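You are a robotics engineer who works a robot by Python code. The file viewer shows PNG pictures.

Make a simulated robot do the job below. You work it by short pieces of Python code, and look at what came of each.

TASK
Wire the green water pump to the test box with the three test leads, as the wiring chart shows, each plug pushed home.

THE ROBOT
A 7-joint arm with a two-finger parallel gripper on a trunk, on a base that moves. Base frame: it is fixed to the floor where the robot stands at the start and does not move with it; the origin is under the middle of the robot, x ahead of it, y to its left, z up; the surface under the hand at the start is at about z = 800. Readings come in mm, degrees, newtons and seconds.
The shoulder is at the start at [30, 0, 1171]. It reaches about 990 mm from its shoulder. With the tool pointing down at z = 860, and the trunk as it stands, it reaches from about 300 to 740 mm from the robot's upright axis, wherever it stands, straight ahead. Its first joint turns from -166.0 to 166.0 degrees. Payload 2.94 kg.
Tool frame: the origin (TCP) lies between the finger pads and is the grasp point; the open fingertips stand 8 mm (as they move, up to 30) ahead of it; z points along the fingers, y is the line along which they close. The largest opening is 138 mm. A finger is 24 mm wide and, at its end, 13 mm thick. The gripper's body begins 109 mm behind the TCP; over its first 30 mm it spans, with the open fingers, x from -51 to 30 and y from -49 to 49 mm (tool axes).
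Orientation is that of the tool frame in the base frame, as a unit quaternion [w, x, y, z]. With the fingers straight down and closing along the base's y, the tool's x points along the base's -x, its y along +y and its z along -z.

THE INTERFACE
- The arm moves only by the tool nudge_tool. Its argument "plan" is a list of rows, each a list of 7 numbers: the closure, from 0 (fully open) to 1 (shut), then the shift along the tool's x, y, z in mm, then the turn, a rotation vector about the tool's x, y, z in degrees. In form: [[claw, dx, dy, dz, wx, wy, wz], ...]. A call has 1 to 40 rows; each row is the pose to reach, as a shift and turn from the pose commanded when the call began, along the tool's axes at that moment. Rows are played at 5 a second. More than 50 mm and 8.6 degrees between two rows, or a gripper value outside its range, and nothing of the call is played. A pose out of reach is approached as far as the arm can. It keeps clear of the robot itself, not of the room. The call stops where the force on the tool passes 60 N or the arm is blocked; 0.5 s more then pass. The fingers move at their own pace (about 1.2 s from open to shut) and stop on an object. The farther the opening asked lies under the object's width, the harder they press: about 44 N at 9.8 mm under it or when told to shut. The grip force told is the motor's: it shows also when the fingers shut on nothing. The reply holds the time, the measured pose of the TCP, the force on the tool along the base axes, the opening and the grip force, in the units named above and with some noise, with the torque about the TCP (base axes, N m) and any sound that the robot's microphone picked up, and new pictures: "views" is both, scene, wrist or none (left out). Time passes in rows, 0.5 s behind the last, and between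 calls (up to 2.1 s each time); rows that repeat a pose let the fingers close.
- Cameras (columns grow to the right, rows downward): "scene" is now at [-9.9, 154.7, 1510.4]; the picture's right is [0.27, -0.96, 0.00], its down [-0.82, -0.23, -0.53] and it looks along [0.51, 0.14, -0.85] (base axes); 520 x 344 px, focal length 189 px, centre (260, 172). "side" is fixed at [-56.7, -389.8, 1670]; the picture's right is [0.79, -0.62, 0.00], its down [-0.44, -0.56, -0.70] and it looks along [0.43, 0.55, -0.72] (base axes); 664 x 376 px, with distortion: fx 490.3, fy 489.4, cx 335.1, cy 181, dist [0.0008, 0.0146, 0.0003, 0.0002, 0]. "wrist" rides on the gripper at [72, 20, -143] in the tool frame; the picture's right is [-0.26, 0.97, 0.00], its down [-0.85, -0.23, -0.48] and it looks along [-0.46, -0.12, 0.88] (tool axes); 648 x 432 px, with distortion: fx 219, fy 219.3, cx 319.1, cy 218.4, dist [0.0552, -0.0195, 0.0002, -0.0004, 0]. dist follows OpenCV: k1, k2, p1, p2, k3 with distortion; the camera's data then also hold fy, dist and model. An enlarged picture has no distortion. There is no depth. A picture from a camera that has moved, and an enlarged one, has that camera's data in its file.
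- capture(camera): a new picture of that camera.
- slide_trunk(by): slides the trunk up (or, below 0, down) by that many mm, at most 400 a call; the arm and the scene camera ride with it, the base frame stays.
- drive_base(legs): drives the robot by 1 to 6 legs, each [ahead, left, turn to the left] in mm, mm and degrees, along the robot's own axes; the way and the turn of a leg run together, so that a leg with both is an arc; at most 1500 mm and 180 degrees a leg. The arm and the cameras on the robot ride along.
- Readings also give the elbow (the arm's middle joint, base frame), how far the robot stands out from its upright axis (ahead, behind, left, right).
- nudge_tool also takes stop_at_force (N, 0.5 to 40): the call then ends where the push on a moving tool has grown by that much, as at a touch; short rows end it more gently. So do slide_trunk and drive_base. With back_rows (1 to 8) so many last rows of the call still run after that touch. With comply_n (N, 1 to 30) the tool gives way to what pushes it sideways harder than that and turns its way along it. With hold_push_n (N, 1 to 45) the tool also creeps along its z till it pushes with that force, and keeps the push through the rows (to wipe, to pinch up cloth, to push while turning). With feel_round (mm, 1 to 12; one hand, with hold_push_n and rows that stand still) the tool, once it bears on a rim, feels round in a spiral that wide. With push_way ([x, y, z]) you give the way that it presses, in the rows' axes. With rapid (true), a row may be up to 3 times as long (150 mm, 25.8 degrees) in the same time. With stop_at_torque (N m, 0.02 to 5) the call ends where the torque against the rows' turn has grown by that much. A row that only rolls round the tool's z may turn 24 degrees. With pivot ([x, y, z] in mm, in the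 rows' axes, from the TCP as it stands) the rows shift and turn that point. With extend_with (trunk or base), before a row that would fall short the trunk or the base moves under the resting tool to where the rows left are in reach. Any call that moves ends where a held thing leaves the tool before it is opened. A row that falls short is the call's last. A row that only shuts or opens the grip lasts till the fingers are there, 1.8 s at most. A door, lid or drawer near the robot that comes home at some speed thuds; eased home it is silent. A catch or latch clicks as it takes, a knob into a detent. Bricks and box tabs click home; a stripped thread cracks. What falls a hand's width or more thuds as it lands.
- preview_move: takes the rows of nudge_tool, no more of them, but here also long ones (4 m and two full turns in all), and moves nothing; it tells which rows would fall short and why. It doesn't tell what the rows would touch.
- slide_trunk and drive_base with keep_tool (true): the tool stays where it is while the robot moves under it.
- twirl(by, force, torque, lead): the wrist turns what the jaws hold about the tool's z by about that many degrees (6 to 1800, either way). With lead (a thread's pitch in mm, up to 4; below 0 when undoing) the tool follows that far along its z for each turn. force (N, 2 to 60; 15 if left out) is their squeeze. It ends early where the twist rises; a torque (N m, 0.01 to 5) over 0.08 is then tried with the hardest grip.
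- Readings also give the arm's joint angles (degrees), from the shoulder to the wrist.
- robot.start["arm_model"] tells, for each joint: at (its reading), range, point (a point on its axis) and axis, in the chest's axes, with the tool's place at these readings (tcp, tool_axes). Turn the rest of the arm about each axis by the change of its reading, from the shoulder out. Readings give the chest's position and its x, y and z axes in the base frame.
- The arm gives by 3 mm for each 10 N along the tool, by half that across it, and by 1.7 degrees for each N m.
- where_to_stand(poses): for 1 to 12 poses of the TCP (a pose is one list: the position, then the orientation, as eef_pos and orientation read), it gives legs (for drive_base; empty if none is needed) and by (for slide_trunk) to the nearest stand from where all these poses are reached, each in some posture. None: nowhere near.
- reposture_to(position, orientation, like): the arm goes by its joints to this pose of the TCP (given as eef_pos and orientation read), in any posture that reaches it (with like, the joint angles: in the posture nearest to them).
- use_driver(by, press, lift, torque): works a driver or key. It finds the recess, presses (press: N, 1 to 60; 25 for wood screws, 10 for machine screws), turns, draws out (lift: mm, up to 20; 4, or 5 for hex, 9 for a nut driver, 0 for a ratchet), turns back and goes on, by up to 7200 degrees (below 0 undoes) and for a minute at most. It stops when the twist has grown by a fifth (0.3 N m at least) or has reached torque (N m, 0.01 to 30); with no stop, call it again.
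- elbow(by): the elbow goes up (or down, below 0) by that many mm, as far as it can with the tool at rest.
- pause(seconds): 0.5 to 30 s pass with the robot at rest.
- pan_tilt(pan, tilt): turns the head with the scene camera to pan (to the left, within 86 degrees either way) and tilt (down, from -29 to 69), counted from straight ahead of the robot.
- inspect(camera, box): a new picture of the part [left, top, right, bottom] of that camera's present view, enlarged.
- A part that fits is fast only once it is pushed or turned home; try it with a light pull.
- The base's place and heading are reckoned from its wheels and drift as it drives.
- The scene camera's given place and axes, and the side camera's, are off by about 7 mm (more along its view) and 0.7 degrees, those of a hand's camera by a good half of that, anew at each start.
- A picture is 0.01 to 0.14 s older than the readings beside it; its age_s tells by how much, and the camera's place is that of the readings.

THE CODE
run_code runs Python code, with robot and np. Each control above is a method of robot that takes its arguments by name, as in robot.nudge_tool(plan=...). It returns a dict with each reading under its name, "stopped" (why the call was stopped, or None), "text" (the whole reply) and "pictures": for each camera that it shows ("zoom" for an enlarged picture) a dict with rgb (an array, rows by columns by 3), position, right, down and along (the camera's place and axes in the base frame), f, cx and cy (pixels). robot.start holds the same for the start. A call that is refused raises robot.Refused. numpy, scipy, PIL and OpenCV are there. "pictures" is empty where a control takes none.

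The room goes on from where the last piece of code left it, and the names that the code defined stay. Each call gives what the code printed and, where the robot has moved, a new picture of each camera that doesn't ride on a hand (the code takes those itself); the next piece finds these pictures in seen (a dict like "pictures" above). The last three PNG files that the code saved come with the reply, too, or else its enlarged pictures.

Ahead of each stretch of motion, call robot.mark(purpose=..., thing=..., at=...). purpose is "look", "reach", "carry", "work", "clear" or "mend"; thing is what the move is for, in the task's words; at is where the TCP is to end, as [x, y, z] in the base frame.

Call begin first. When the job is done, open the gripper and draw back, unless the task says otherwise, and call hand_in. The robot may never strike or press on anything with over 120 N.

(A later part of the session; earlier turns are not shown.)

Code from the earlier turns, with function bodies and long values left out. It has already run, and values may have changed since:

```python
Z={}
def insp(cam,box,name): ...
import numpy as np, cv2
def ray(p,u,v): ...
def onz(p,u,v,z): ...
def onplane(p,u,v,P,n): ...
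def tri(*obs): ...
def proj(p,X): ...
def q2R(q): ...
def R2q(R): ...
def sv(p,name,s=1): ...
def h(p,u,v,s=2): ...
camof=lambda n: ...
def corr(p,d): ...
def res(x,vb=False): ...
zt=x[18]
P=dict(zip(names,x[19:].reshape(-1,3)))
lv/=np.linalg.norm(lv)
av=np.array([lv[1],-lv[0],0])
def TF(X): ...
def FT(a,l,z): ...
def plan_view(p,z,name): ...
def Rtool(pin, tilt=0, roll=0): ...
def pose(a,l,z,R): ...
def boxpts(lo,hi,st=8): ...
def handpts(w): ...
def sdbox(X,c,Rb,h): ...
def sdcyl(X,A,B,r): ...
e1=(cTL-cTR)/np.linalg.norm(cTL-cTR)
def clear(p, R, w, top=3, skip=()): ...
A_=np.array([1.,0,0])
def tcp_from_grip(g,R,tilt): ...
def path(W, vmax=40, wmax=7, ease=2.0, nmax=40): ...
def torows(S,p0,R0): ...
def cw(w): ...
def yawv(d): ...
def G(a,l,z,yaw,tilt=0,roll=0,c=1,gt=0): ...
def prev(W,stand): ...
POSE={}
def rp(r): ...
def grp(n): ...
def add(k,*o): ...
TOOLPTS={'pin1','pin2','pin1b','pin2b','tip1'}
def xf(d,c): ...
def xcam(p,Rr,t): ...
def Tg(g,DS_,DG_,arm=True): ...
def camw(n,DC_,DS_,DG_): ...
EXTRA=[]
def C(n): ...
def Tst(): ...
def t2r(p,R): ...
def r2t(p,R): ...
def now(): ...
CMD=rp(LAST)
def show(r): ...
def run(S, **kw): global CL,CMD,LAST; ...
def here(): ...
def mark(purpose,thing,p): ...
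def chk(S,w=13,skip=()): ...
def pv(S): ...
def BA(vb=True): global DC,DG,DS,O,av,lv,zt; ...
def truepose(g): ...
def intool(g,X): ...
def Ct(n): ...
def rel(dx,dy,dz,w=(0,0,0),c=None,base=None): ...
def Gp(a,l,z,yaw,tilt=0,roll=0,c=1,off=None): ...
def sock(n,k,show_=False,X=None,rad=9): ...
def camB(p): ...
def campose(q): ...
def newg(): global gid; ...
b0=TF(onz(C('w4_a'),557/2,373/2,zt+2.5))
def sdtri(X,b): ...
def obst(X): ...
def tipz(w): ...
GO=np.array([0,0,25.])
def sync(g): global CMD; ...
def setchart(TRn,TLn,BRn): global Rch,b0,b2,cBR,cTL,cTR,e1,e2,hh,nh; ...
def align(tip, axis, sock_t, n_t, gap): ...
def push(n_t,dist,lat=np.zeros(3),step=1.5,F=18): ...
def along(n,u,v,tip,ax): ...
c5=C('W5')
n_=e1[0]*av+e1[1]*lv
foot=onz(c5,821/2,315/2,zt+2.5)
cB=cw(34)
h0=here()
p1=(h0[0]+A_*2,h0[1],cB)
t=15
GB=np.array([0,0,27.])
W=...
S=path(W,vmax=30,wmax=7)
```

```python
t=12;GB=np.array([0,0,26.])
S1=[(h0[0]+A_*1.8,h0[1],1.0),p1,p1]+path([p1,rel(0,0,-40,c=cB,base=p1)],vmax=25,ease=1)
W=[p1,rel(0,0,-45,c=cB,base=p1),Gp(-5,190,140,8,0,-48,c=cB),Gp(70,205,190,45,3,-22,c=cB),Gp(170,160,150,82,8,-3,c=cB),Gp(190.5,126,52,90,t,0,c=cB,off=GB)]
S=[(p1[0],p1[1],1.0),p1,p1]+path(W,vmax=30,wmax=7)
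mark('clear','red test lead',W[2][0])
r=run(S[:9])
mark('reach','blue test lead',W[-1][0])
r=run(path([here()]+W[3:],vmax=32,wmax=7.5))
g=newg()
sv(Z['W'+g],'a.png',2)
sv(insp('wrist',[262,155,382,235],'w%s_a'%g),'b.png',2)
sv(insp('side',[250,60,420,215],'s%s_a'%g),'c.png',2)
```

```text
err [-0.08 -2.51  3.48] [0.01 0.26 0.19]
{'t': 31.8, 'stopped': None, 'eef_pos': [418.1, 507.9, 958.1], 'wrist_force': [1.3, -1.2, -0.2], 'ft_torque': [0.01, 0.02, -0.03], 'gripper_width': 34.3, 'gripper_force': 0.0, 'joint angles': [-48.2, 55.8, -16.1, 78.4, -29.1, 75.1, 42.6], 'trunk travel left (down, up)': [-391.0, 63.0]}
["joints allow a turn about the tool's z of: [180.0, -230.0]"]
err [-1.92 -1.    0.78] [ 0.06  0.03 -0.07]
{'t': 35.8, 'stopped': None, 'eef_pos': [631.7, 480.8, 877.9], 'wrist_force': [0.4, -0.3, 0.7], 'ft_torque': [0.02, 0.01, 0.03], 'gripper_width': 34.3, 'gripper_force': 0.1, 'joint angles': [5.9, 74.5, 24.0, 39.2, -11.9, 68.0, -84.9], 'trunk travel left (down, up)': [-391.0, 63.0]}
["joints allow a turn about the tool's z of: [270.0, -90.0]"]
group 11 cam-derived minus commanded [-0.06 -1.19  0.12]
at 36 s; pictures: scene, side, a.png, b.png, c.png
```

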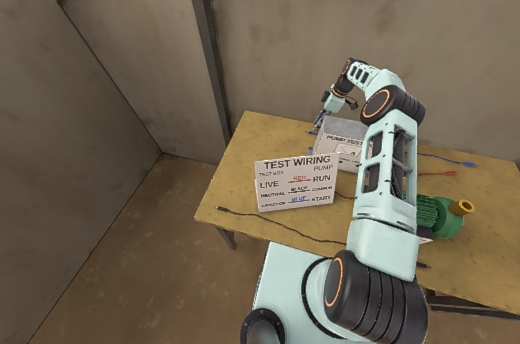

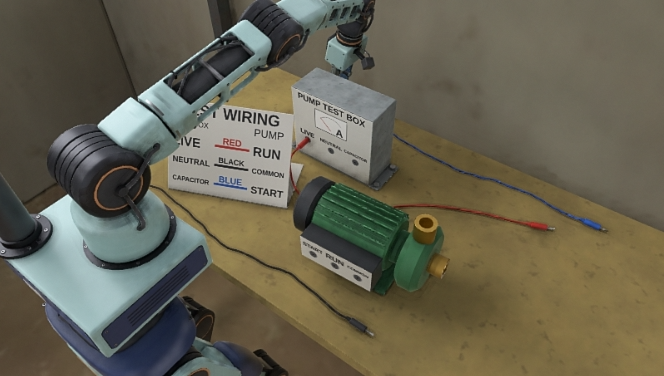

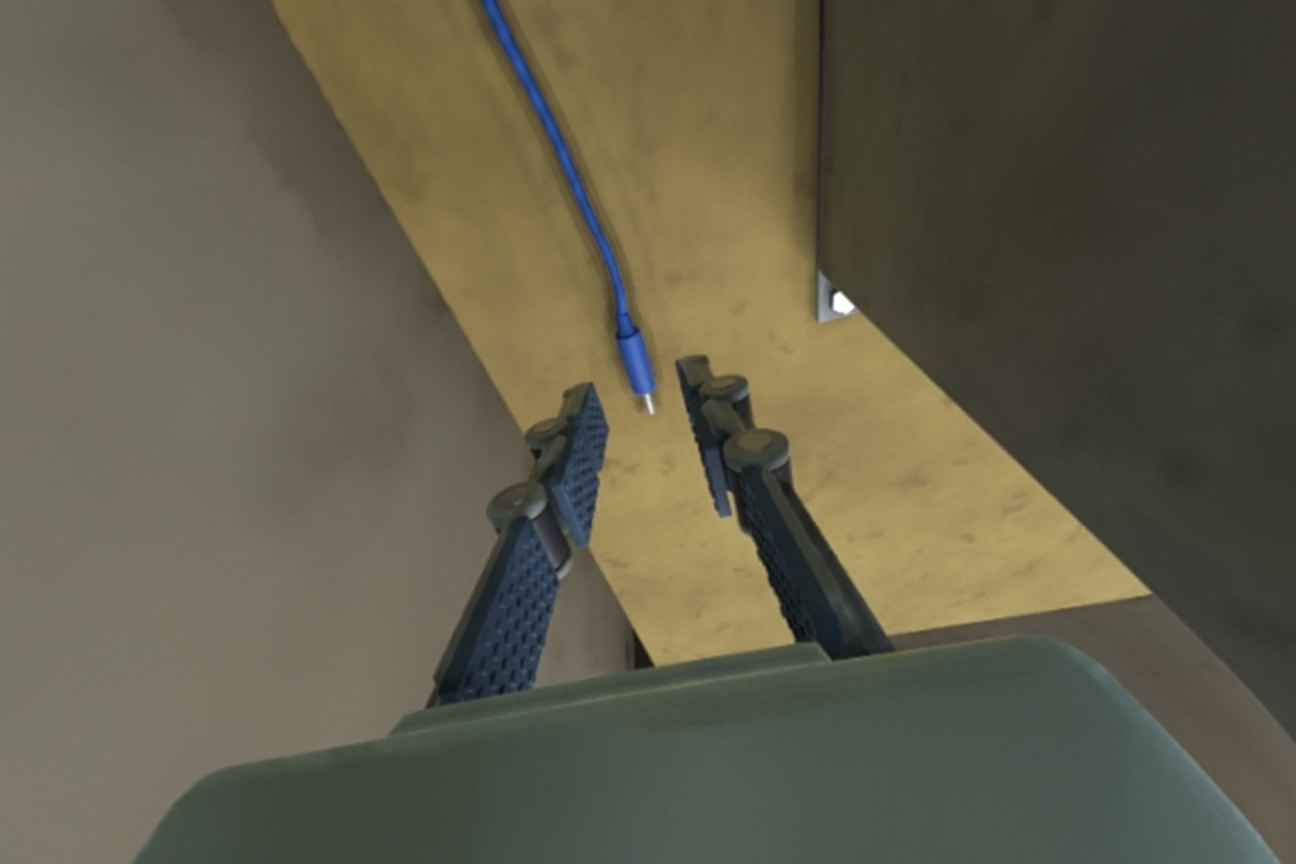

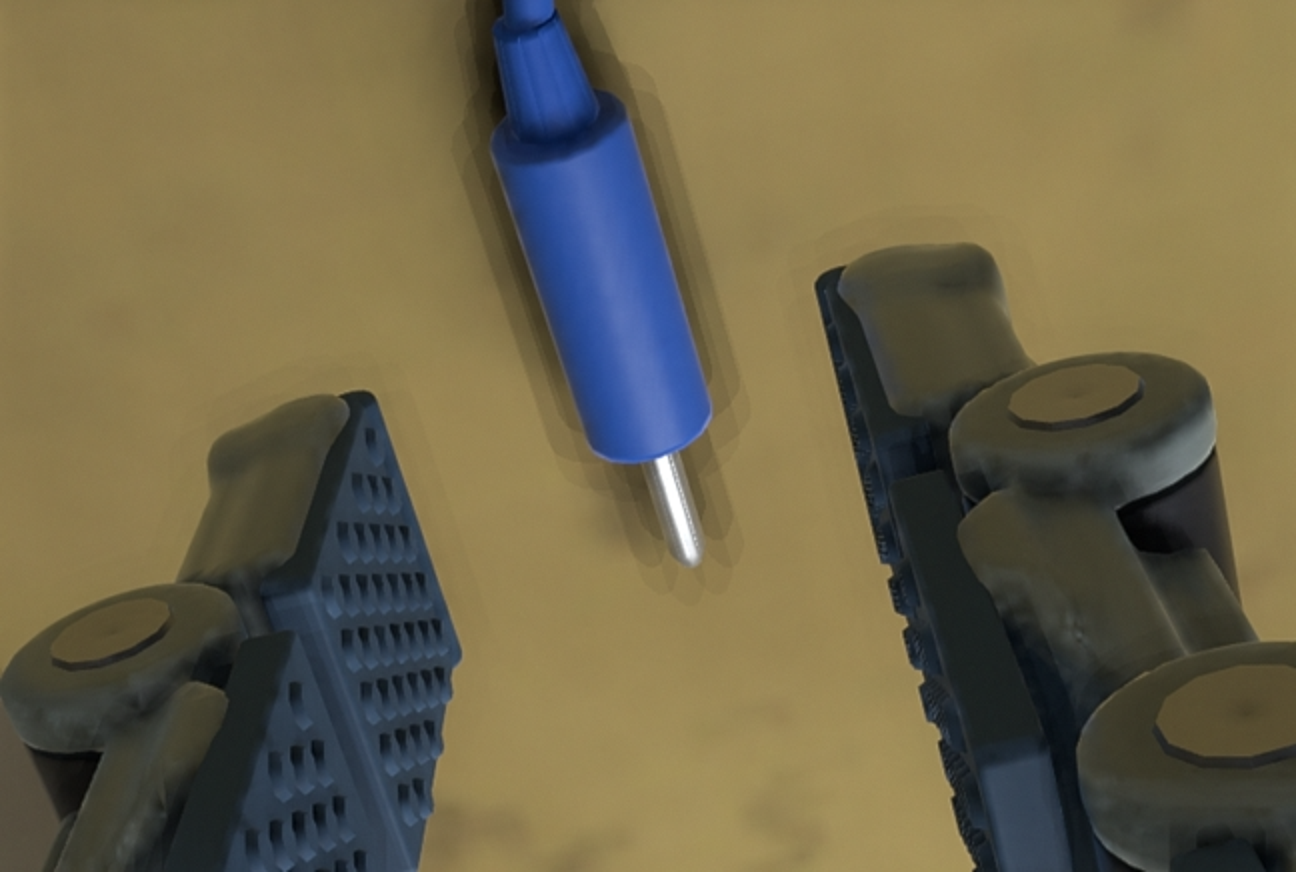

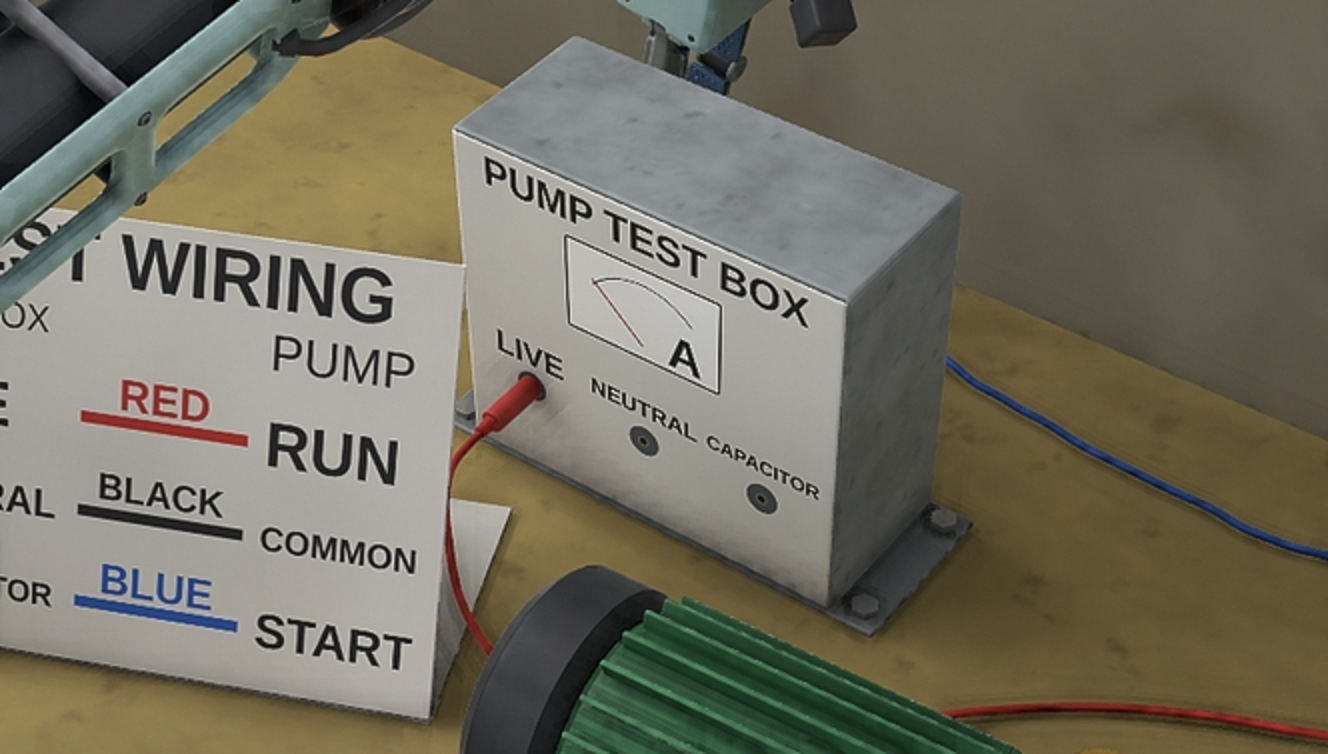

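```python
sv(insp('wrist',[370,110,478,182],'w11_b'),'a.png',2)
add('bL',('w11_a',693,565,2));add('bLr',('w11_a',558,128,2));add('bLf',('w11_a',650,425,2))
print(proj(C('w11_b'),P['flLb'])*2,proj(C('w11_b'),P['boltLb'])*2)
def widthdepth(n,e_l,e_r,D=13.0):
    # distance from the camera to a cylinder's axis, from two opposite silhouette points
    a=ray(Z[n],e_l[0]/2,e_l[1]/2)[1];b=ray(Z[n],e_r[0]/2,e_r[1]/2)[1];return D/2/np.sin(np.arccos(a@b)/2)
```

```text
[480.68 582.68] [658.03 438.97]
at 36 s; pictures: a.png
```

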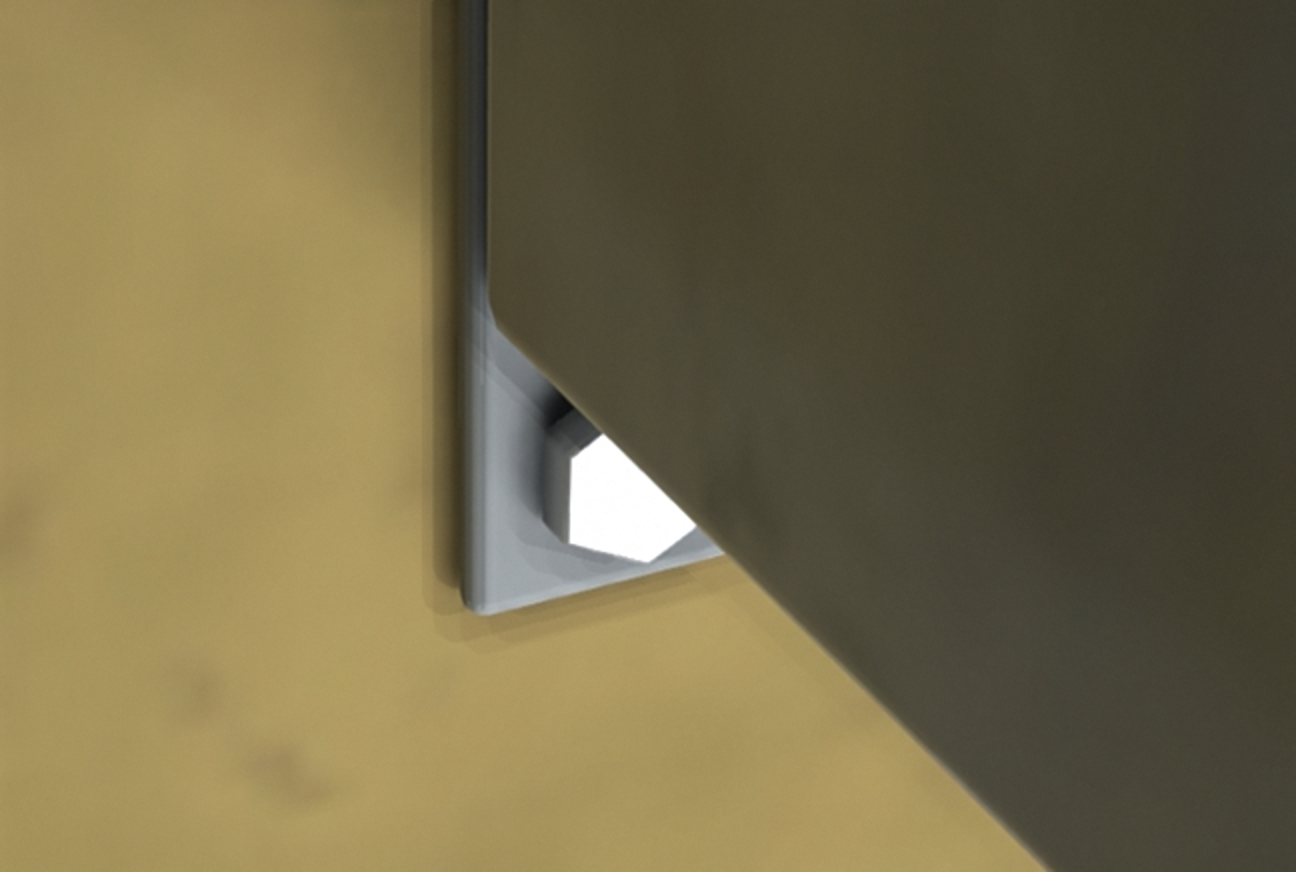

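```python
add('flLb',('w11_b',478,613,2));add('boltLb',('w11_b',645,478,2))
BA()
for k in('bL','bLf','bLr'): print(k,TF(P[k]),intool('11',P[k]))
from scipy.ndimage import map_coordinates
def edges(n,front,rear,feat,lo=.15,hi=.85,half=110,sides=(1,-1)):
    # silhouette lines of the plug body; front/rear: rough axis ends in the 2x picture
    im=Z[n]['rgb'].astype('f4');F=feat(im);f=np.array(front)/2-.25;r_=np.array(rear)/2-.25;d=(f-r_)/np.linalg.norm(f-r_);nn=np.array([-d[1],d[0]])
    out=[]
    for sd in sides:
        pts=[]
        for u in np.linspace(lo,hi,25):
            c=r_+(f-r_)*u;s=np.arange(10,half/2,.1);q=c+np.outer(s*sd,nn);v=map_coordinates(F,[q[:,1],q[:,0]],order=1)
            gr=-np.convolve(np.gradient(v),np.ones(9)/9,'same');gr[:10]=0;gr[-10:]=0;i=np.argmax(gr);w=gr[max(0,i-15):i+16].clip(0)**2
            pts.append(c+sd*nn*(s[max(0,i-15):i+16]@w/w.sum())+.5)
        out.append(np.array(pts))
    return out
def cylfit(cam,E,D):
    ns=[]
    for pts in E:
        Rr=np.array([ray(cam,*q)[1] for q in pts]);n1=np.linalg.svd(Rr)[2][2]
        k=np.abs(Rr@n1)<2*np.std(Rr@n1)+1e-6;ns.append(np.linalg.svd(Rr[k])[2][2])
    m=ray(cam,*np.vstack(E).mean(0))[1];ns=[n1*np.sign(n1@m) for n1 in ns]
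    ax=np.cross(*ns);ax/=np.linalg.norm(ax)
    X=np.linalg.solve(np.array([ns[0],ns[1],ax]),[D/2,D/2,0]);t_=(m@ax)/np.linalg.norm(m-ax*(m@ax))*np.linalg.norm(X)
    return cam['position']+X+ax*t_,ax
fblue=lambda im:im[...,2]-im[...,0]*.6-im[...,1]*.4
fred=lambda im:im[...,0]-im[...,1]
print('blue',cylfit(Ct('w11_a'),edges('w11_a',(650,425),(558,128),fblue),13))
print('red',cylfit(Ct('w2_a'),edges('w2_a',(647,519),(559,209),fred),13),intool('2',(P['rLf']+P['rLr'])/2))
```

```text
boxBR c_box [-1.25  0.02]
boxBR w1_a [-1.37  0.24]
pTR s_pump [-0.95 -1.04]
tabBR c_hand [1.15 1.96]
tabBR W0 [1.18 0.68]
cost 31.5 zt 799.8 {'scene': array([-5.95, -4.21, -1.97,  0.62, -0.11, -0.23]), 'side': array([ 0.56,  1.69, -0.37, -0.1 ,  0.11,  0.36]), 'wrist': array([-1.56,  0.15,  0.38, -0.16,  0.01, -0.07])} {1: array([-0.46,  2.85,  0.15,  0.02, -0.01, -0.62])} yaw 15.554826726664443
2 [-0.6  -0.71 -0.15 -0.08  0.   -0.07]
3 [-0.57 -0.03  1.15 -0.1  -0.   -0.04]
4 [ 0.27  1.4  -0.57 -0.02  0.1   0.03]
5 [-1.09 -0.56 -1.44 -0.23 -0.1  -0.09]
11 [-0.75 -1.41 -0.77  0.02 -0.09  0.13]
bL [190.72 166.72   6.45] [-32.89  -1.96  79.05]
bLf [190.74 148.76   6.37] [-15.3   -1.96  75.4 ]
bLr [190.69 115.22   6.51] [17.48 -1.88 68.3 ]
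blue (array([-0.18, -2.46, 77.68]), array([ 0.98, -0.  , -0.19]))
red (array([-10.65,  -5.45,  82.75]), array([ 1.  ,  0.  , -0.03])) [-9.25 -5.02 78.08]
at 36 s; pictures: none, as the robot has not moved
```

```python
sync('11')
end=rel(6.6,-2.1,45.2)
S=path([here(),rel(4.2,-2,25),end],vmax=14,ease=2)+[end,end[:2]+(1.0,)]
r=run(S);g=newg()
sv(insp('wrist',[272,178,380,250],'w%s_a'%g),'a.png',2)
sv(insp('scene',[290,108,340,141],'c%s_a'%g),'b.png',2)
```

```text
err [1.76 2.91 1.61] [-0.12  0.21 -0.1 ]
{'t': 38.1, 'stopped': None, 'eef_pos': [635.8, 485.5, 832.5], 'wrist_force': [-0.7, 0.7, -0.5], 'ft_torque': [0.01, -0.04, -0.03], 'gripper_width': 12.7, 'gripper_force': 43.8, 'joint angles': [4.4, 80.9, 23.6, 33.3, -12.2, 67.5, -85.8], 'trunk travel left (down, up)': [-391.0, 63.0]}
['mean force: [0.1, 0.1, 0.11]', "joints allow a turn about the tool's z of: [270.0, -90.0]"]
group 12 cam-derived minus commanded [2.29 2.84 0.63]
at 38 s; pictures: scene, side, a.png, b.png
```

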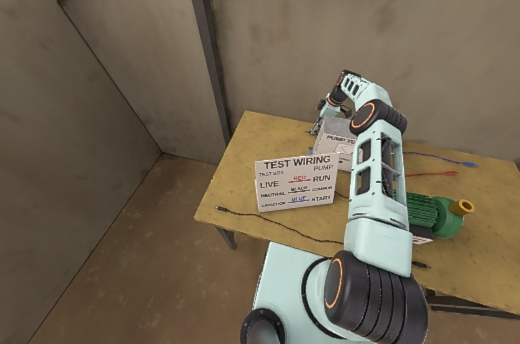

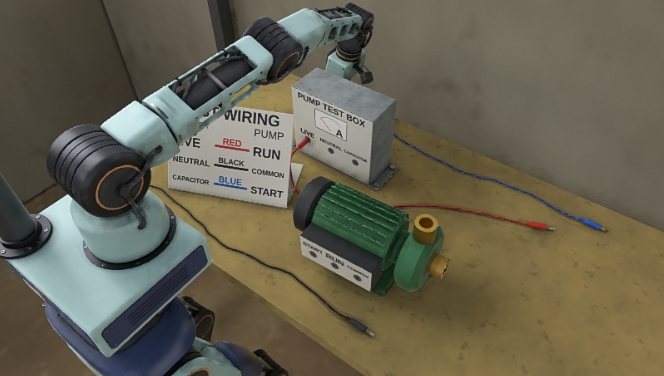

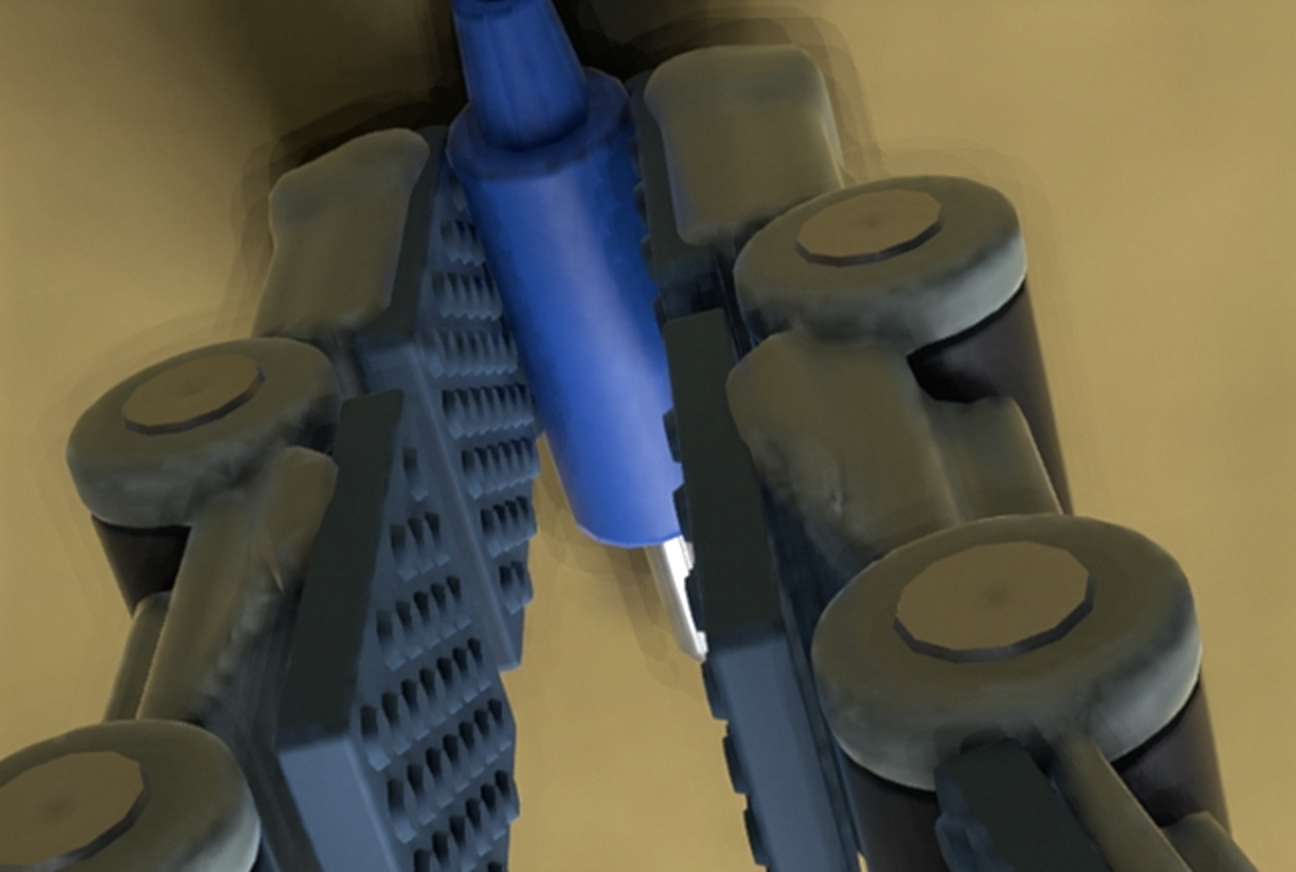

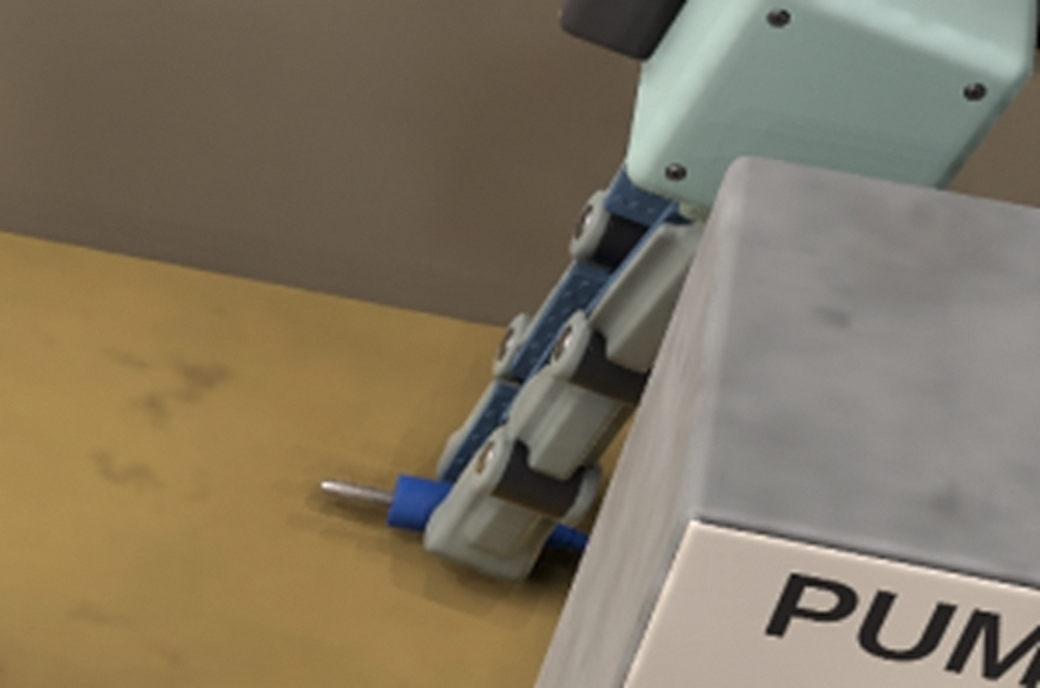

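```python
def plugfit(n,tip,rear,ax,L=51.6):
    ct=Ct(n);o,d1=ray(ct,tip[0]/2-.25,tip[1]/2-.25);_,d2=ray(ct,rear[0]/2-.25,rear[1]/2-.25)
    s=np.linalg.lstsq(np.c_[d1,-d2],ax*L,rcond=None)[0];return o+d1*s[0],o+d2*s[1]
axB=np.array([-np.cos(np.radians(12)),0,np.sin(np.radians(12))])
print('red check',plugfit('w5_a',(712,724),(541,104),np.array([-1,0,0.]),52.4),P['tipR'],P['rearR'])
print('blue',plugfit('w12_a',(703,660),(540,123),axB,52))
print('table',intool('12',onz(C('w12_a'),703/2,330,zt+6.35)),intool('12',onz(C('w12_a'),270,61.5,zt+6.35)))
TIPB=np.array([-39.3,0,34.5])
W=[here(),Gp(188,105,65,90,10,off=GB),Gp(178,10,115,88,5,off=GB),Gp(165,-110,125,76,3,off=GB),Gp(92,-200,125,46,6,off=GB),Gp(-20,-182,118,13,10,-3,off=GB),Gp(-54,-118,88,0,12,-10,off=GB),Gp(-9,-71.8,59.3,0,12,-14,off=TIPB)]
S=path(W,vmax=32);chk(S[1:]);pv(S)
print(clear(*Gp(18.3,-71.8,59.3,0,12,-14,off=TIPB)[:2],30,4))
```

```text
red check (array([-40.96,  -0.52,  28.02]), array([11.43,  0.13, 28.08])) [-40.59  -0.45  27.45] [11.85  0.24 26.74]
blue (array([-39.22,  -0.5 ,  34.61]), array([11.65,  0.16, 23.87]))
table [-39.26  -0.47  34.58] [11.65  0.2  23.74]
24 rows; least clearance [((25.2, 'fing', 'box'), 9), ((27.4, 'body', 'box'), 23), ((27.4, 'fing', 'box'), 8)]
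every row is in reach
[(0.1, 'body', 'box'), (9.6, 'fing', 'box'), (32.7, 'body', 'chart'), (47.6, 'fing', 'table')]
at 38 s; pictures: scene, side
```

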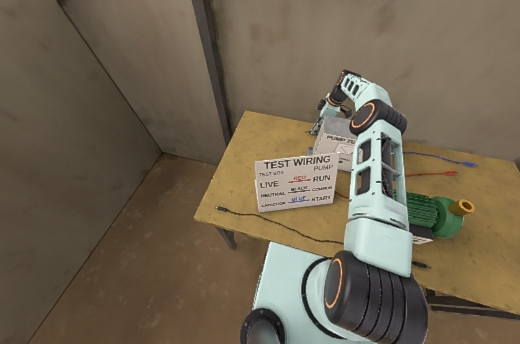

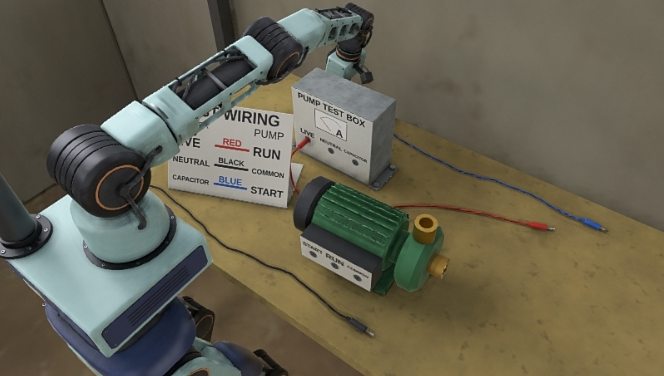

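```python
mark('carry','blue test lead',S[-1][0]);r=run(S);g=newg()
sv(Z['W'+g],'a.png',2)
sv(insp('wrist',[272,178,380,250],'w%s_a'%g),'b.png',2)
sv(insp('side',[290,120,400,182],'s%s_a'%g),'c.png',2)
```

```text
err [0.74 3.26 2.36] [0.15 0.   0.2 ]
{'t': 43.5, 'stopped': None, 'eef_pos': [451.0, 238.2, 886.1], 'wrist_force': [-0.4, 0.1, 0.2], 'ft_torque': [0.02, 0.03, -0.05], 'gripper_width': 12.7, 'gripper_force': 44.1, 'joint angles': [-11.2, 35.0, -19.8, 123.6, -7.4, 9.9, 1.3], 'trunk travel left (down, up)': [-391.0, 63.0]}
["joints allow a turn about the tool's z of: [240.0, -230.0]"]
group 13 cam-derived minus commanded [0.94 3.64 1.08]
at 44 s; pictures: scene, side, a.png, b.png, c.png
```

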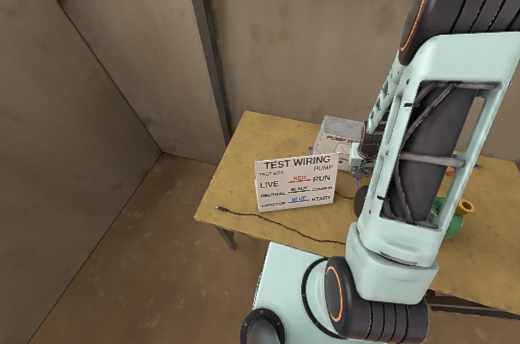

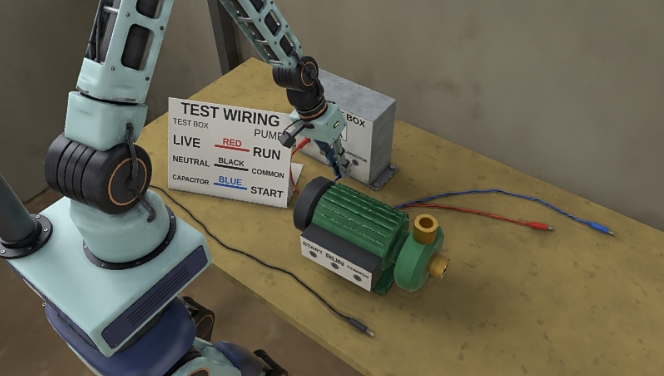

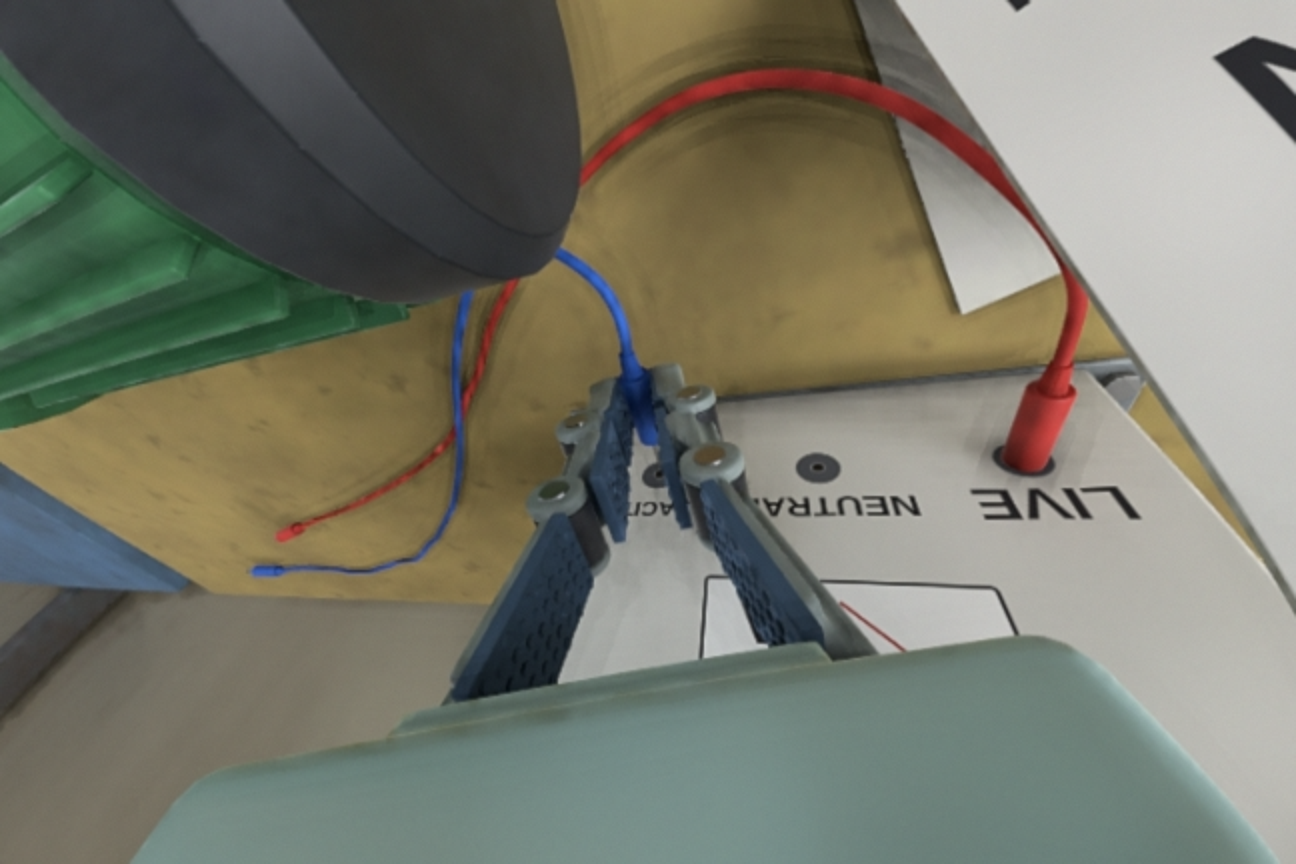

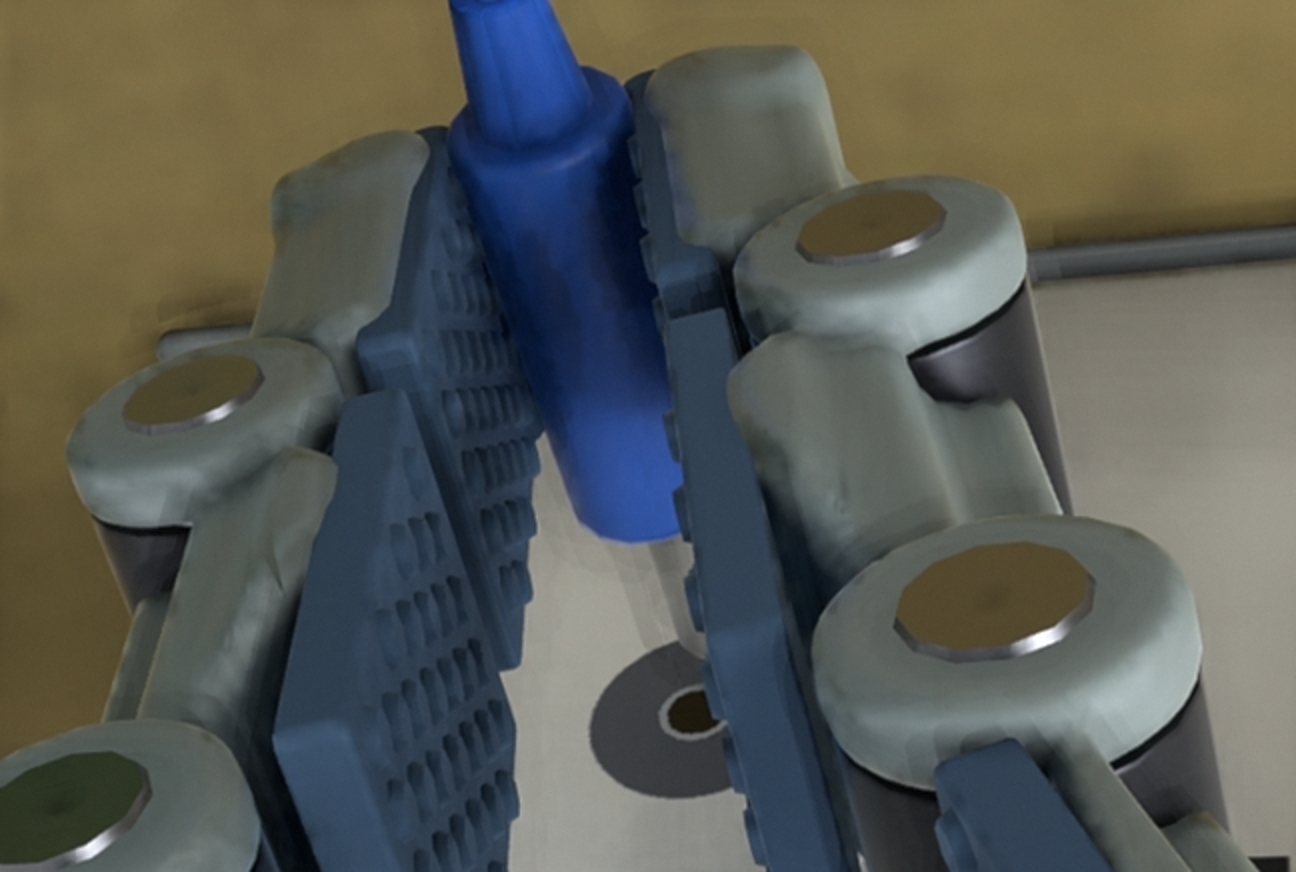

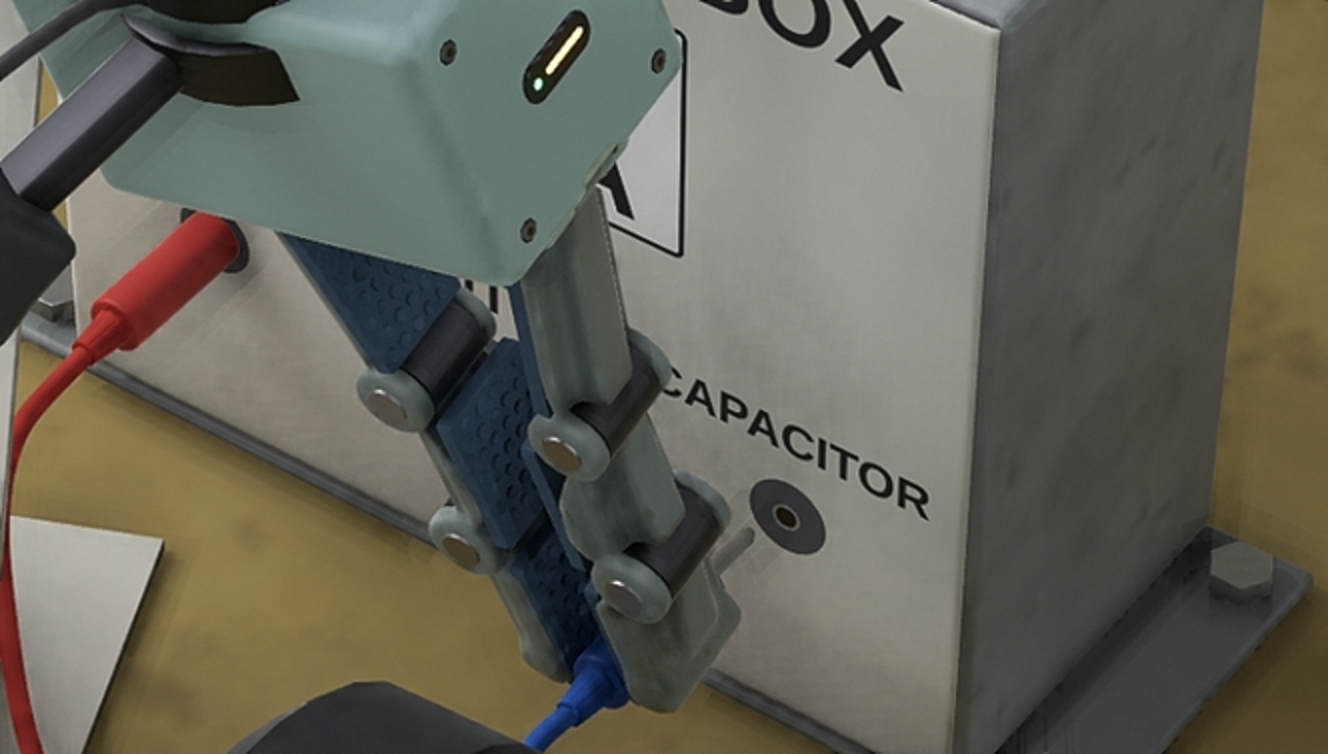

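```python
insp('wrist',[380,205,530,305],'w13_b');sv(Z['w13_b'],'a.png',2)
add('NEU',sock('w13_b','NEU'))
add('CAP',('w13_a',695,712,2),('s13_a',787,516.5,2))
add('tipB',('w13_a',702,653,2),('s13_a',753,529,2));P['tipB']=TIPB.copy();TOOLPTS.add('tipB')
add('rearB',('w13_a',539,121,2));P['rearB']=TIPB-52*axB;TOOLPTS.add('rearB')
EXTRA.append(lambda Q,z_,TG:[(np.linalg.norm(Q['tipB']-Q['rearB'])-52)/.4,(Q['rearB'][2]-23.9)/.7])
for k,a in(('q1',(459,549)),('q1b',(387,403)),('q2',(621,597)),('q2b',(562,453))): add(k,('s13_a',)+a+(2,))
add('metBR',('s13_a',682,256,2))
BA()
axB=(P['tipB']-P['rearB'])/np.linalg.norm(P['tipB']-P['rearB'])
print(P['tipB'],P['rearB'],np.degrees(np.arcsin(axB)),intool('13',P['CAP']))
sync('13');tg=align(P['tipB'],axB,TF(P['CAP']),A_,2.2)
print(proj(C('w13_a'),P['CAP'])*2,proj(C('s13_a'),P['CAP'])*2)
```

```text
NEU w13_b pred [130.9  126.03] found 134.5 127.2 axes mm [13.95 20.88] 1.0
boxBR c_box [-1.25  0.01]
boxBR w1_a [-1.39  0.24]
pTR s_pump [-0.96 -1.04]
tabBR c_hand [1.14 1.98]
tabBR W0 [1.17 0.69]
cost 32.6 zt 799.5 {'scene': array([-6.06, -4.21, -1.94,  0.61, -0.11, -0.23]), 'side': array([ 0.6 ,  1.77, -0.42, -0.1 ,  0.11,  0.37]), 'wrist': array([-1.53,  0.05,  0.72, -0.16,  0.01, -0.08])} {1: array([-0.44,  2.95,  0.16,  0.02, -0.01, -0.62])} yaw 15.539274852576964
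3 [-0.54 -0.01  1.19 -0.09 -0.   -0.04]
4 [ 0.25  1.43 -0.47 -0.01  0.11  0.02]
5 [-1.24 -0.14 -1.58 -0.23 -0.09 -0.12]
11 [-0.7  -1.47 -0.75  0.01 -0.09  0.13]
13 [ 0.25 -0.33 -0.27 -0.11 -0.05  0.07]
[-38.7   -0.44  35.03] [12.    0.12 23.79] [-77.49  -0.62  12.5 ] [-45.77  -2.65  37.7 ]
turn [ 0.   -0.4   0.52] tip-socket now [-7.48  2.4   0.59]
[695.14 712.53] [786.44 515.75]
at 44 s; pictures: a.png
```

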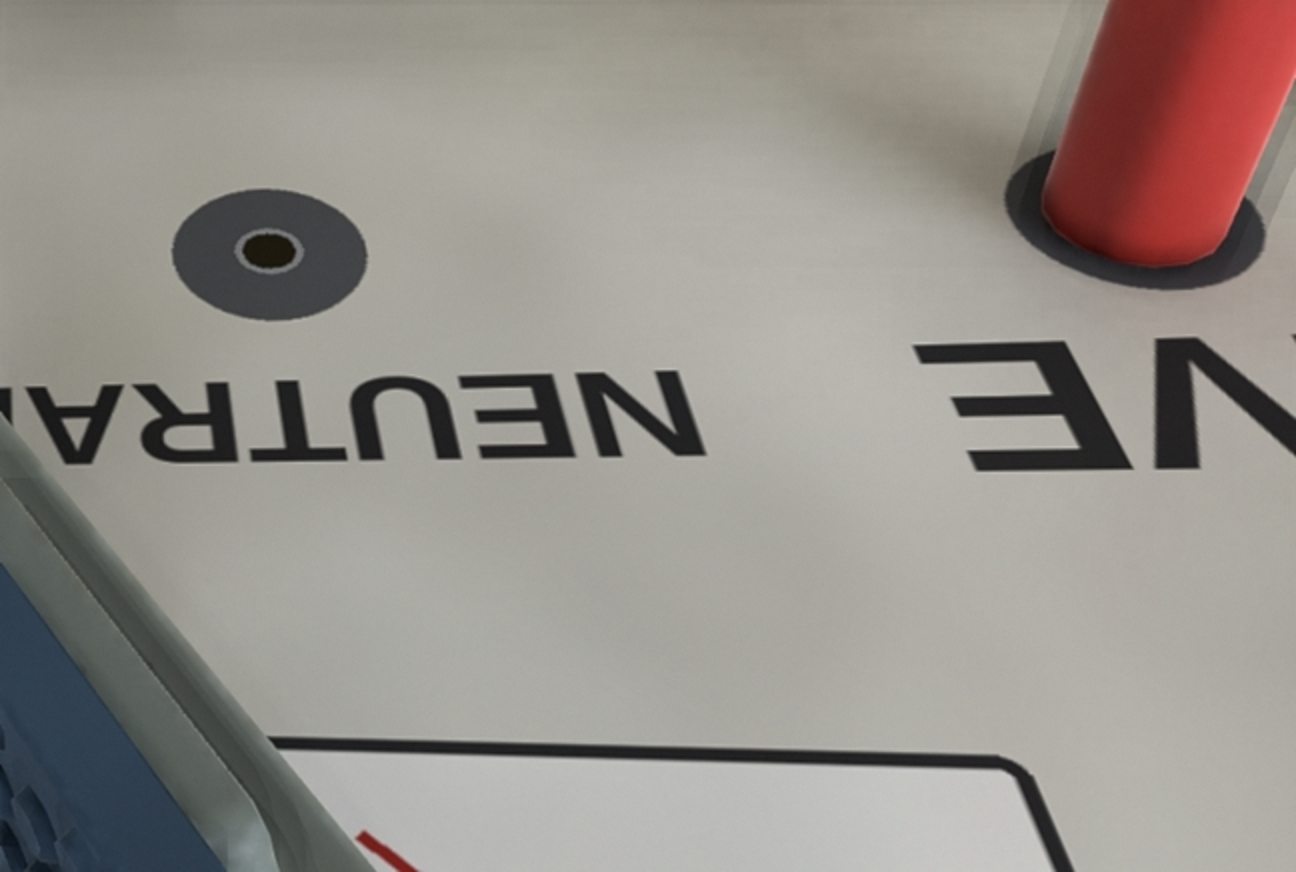

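```python
S=path([here(),tg],vmax=3,ease=1)+[tg]
mark('work','blue test lead',tg[0]+A_*20);r=run(S);g=newg()
sv(insp('wrist',[272,178,380,250],'w%s_a'%g),'a.png',2)
sv(insp('side',[290,120,400,182],'s%s_a'%g),'b.png',2)
```

```text
err [-0.28  0.05  3.35] [ 0.03  0.47 -0.04]
{'t': 44.6, 'stopped': None, 'eef_pos': [456.8, 237.0, 887.0], 'wrist_force': [-0.3, -0.1, -0.5], 'ft_torque': [-0.01, 0.0, 0.03], 'gripper_width': 12.7, 'gripper_force': 43.8, 'joint angles': [-10.0, 35.5, -19.0, 122.6, -7.5, 10.2, 0.5], 'trunk travel left (down, up)': [-391.0, 63.0]}
["joints allow a turn about the tool's z of: [240.0, -230.0]"]
group 14 cam-derived minus commanded [-1.12  0.09 -1.22]
at 45 s; pictures: scene, side, a.png, b.png
```

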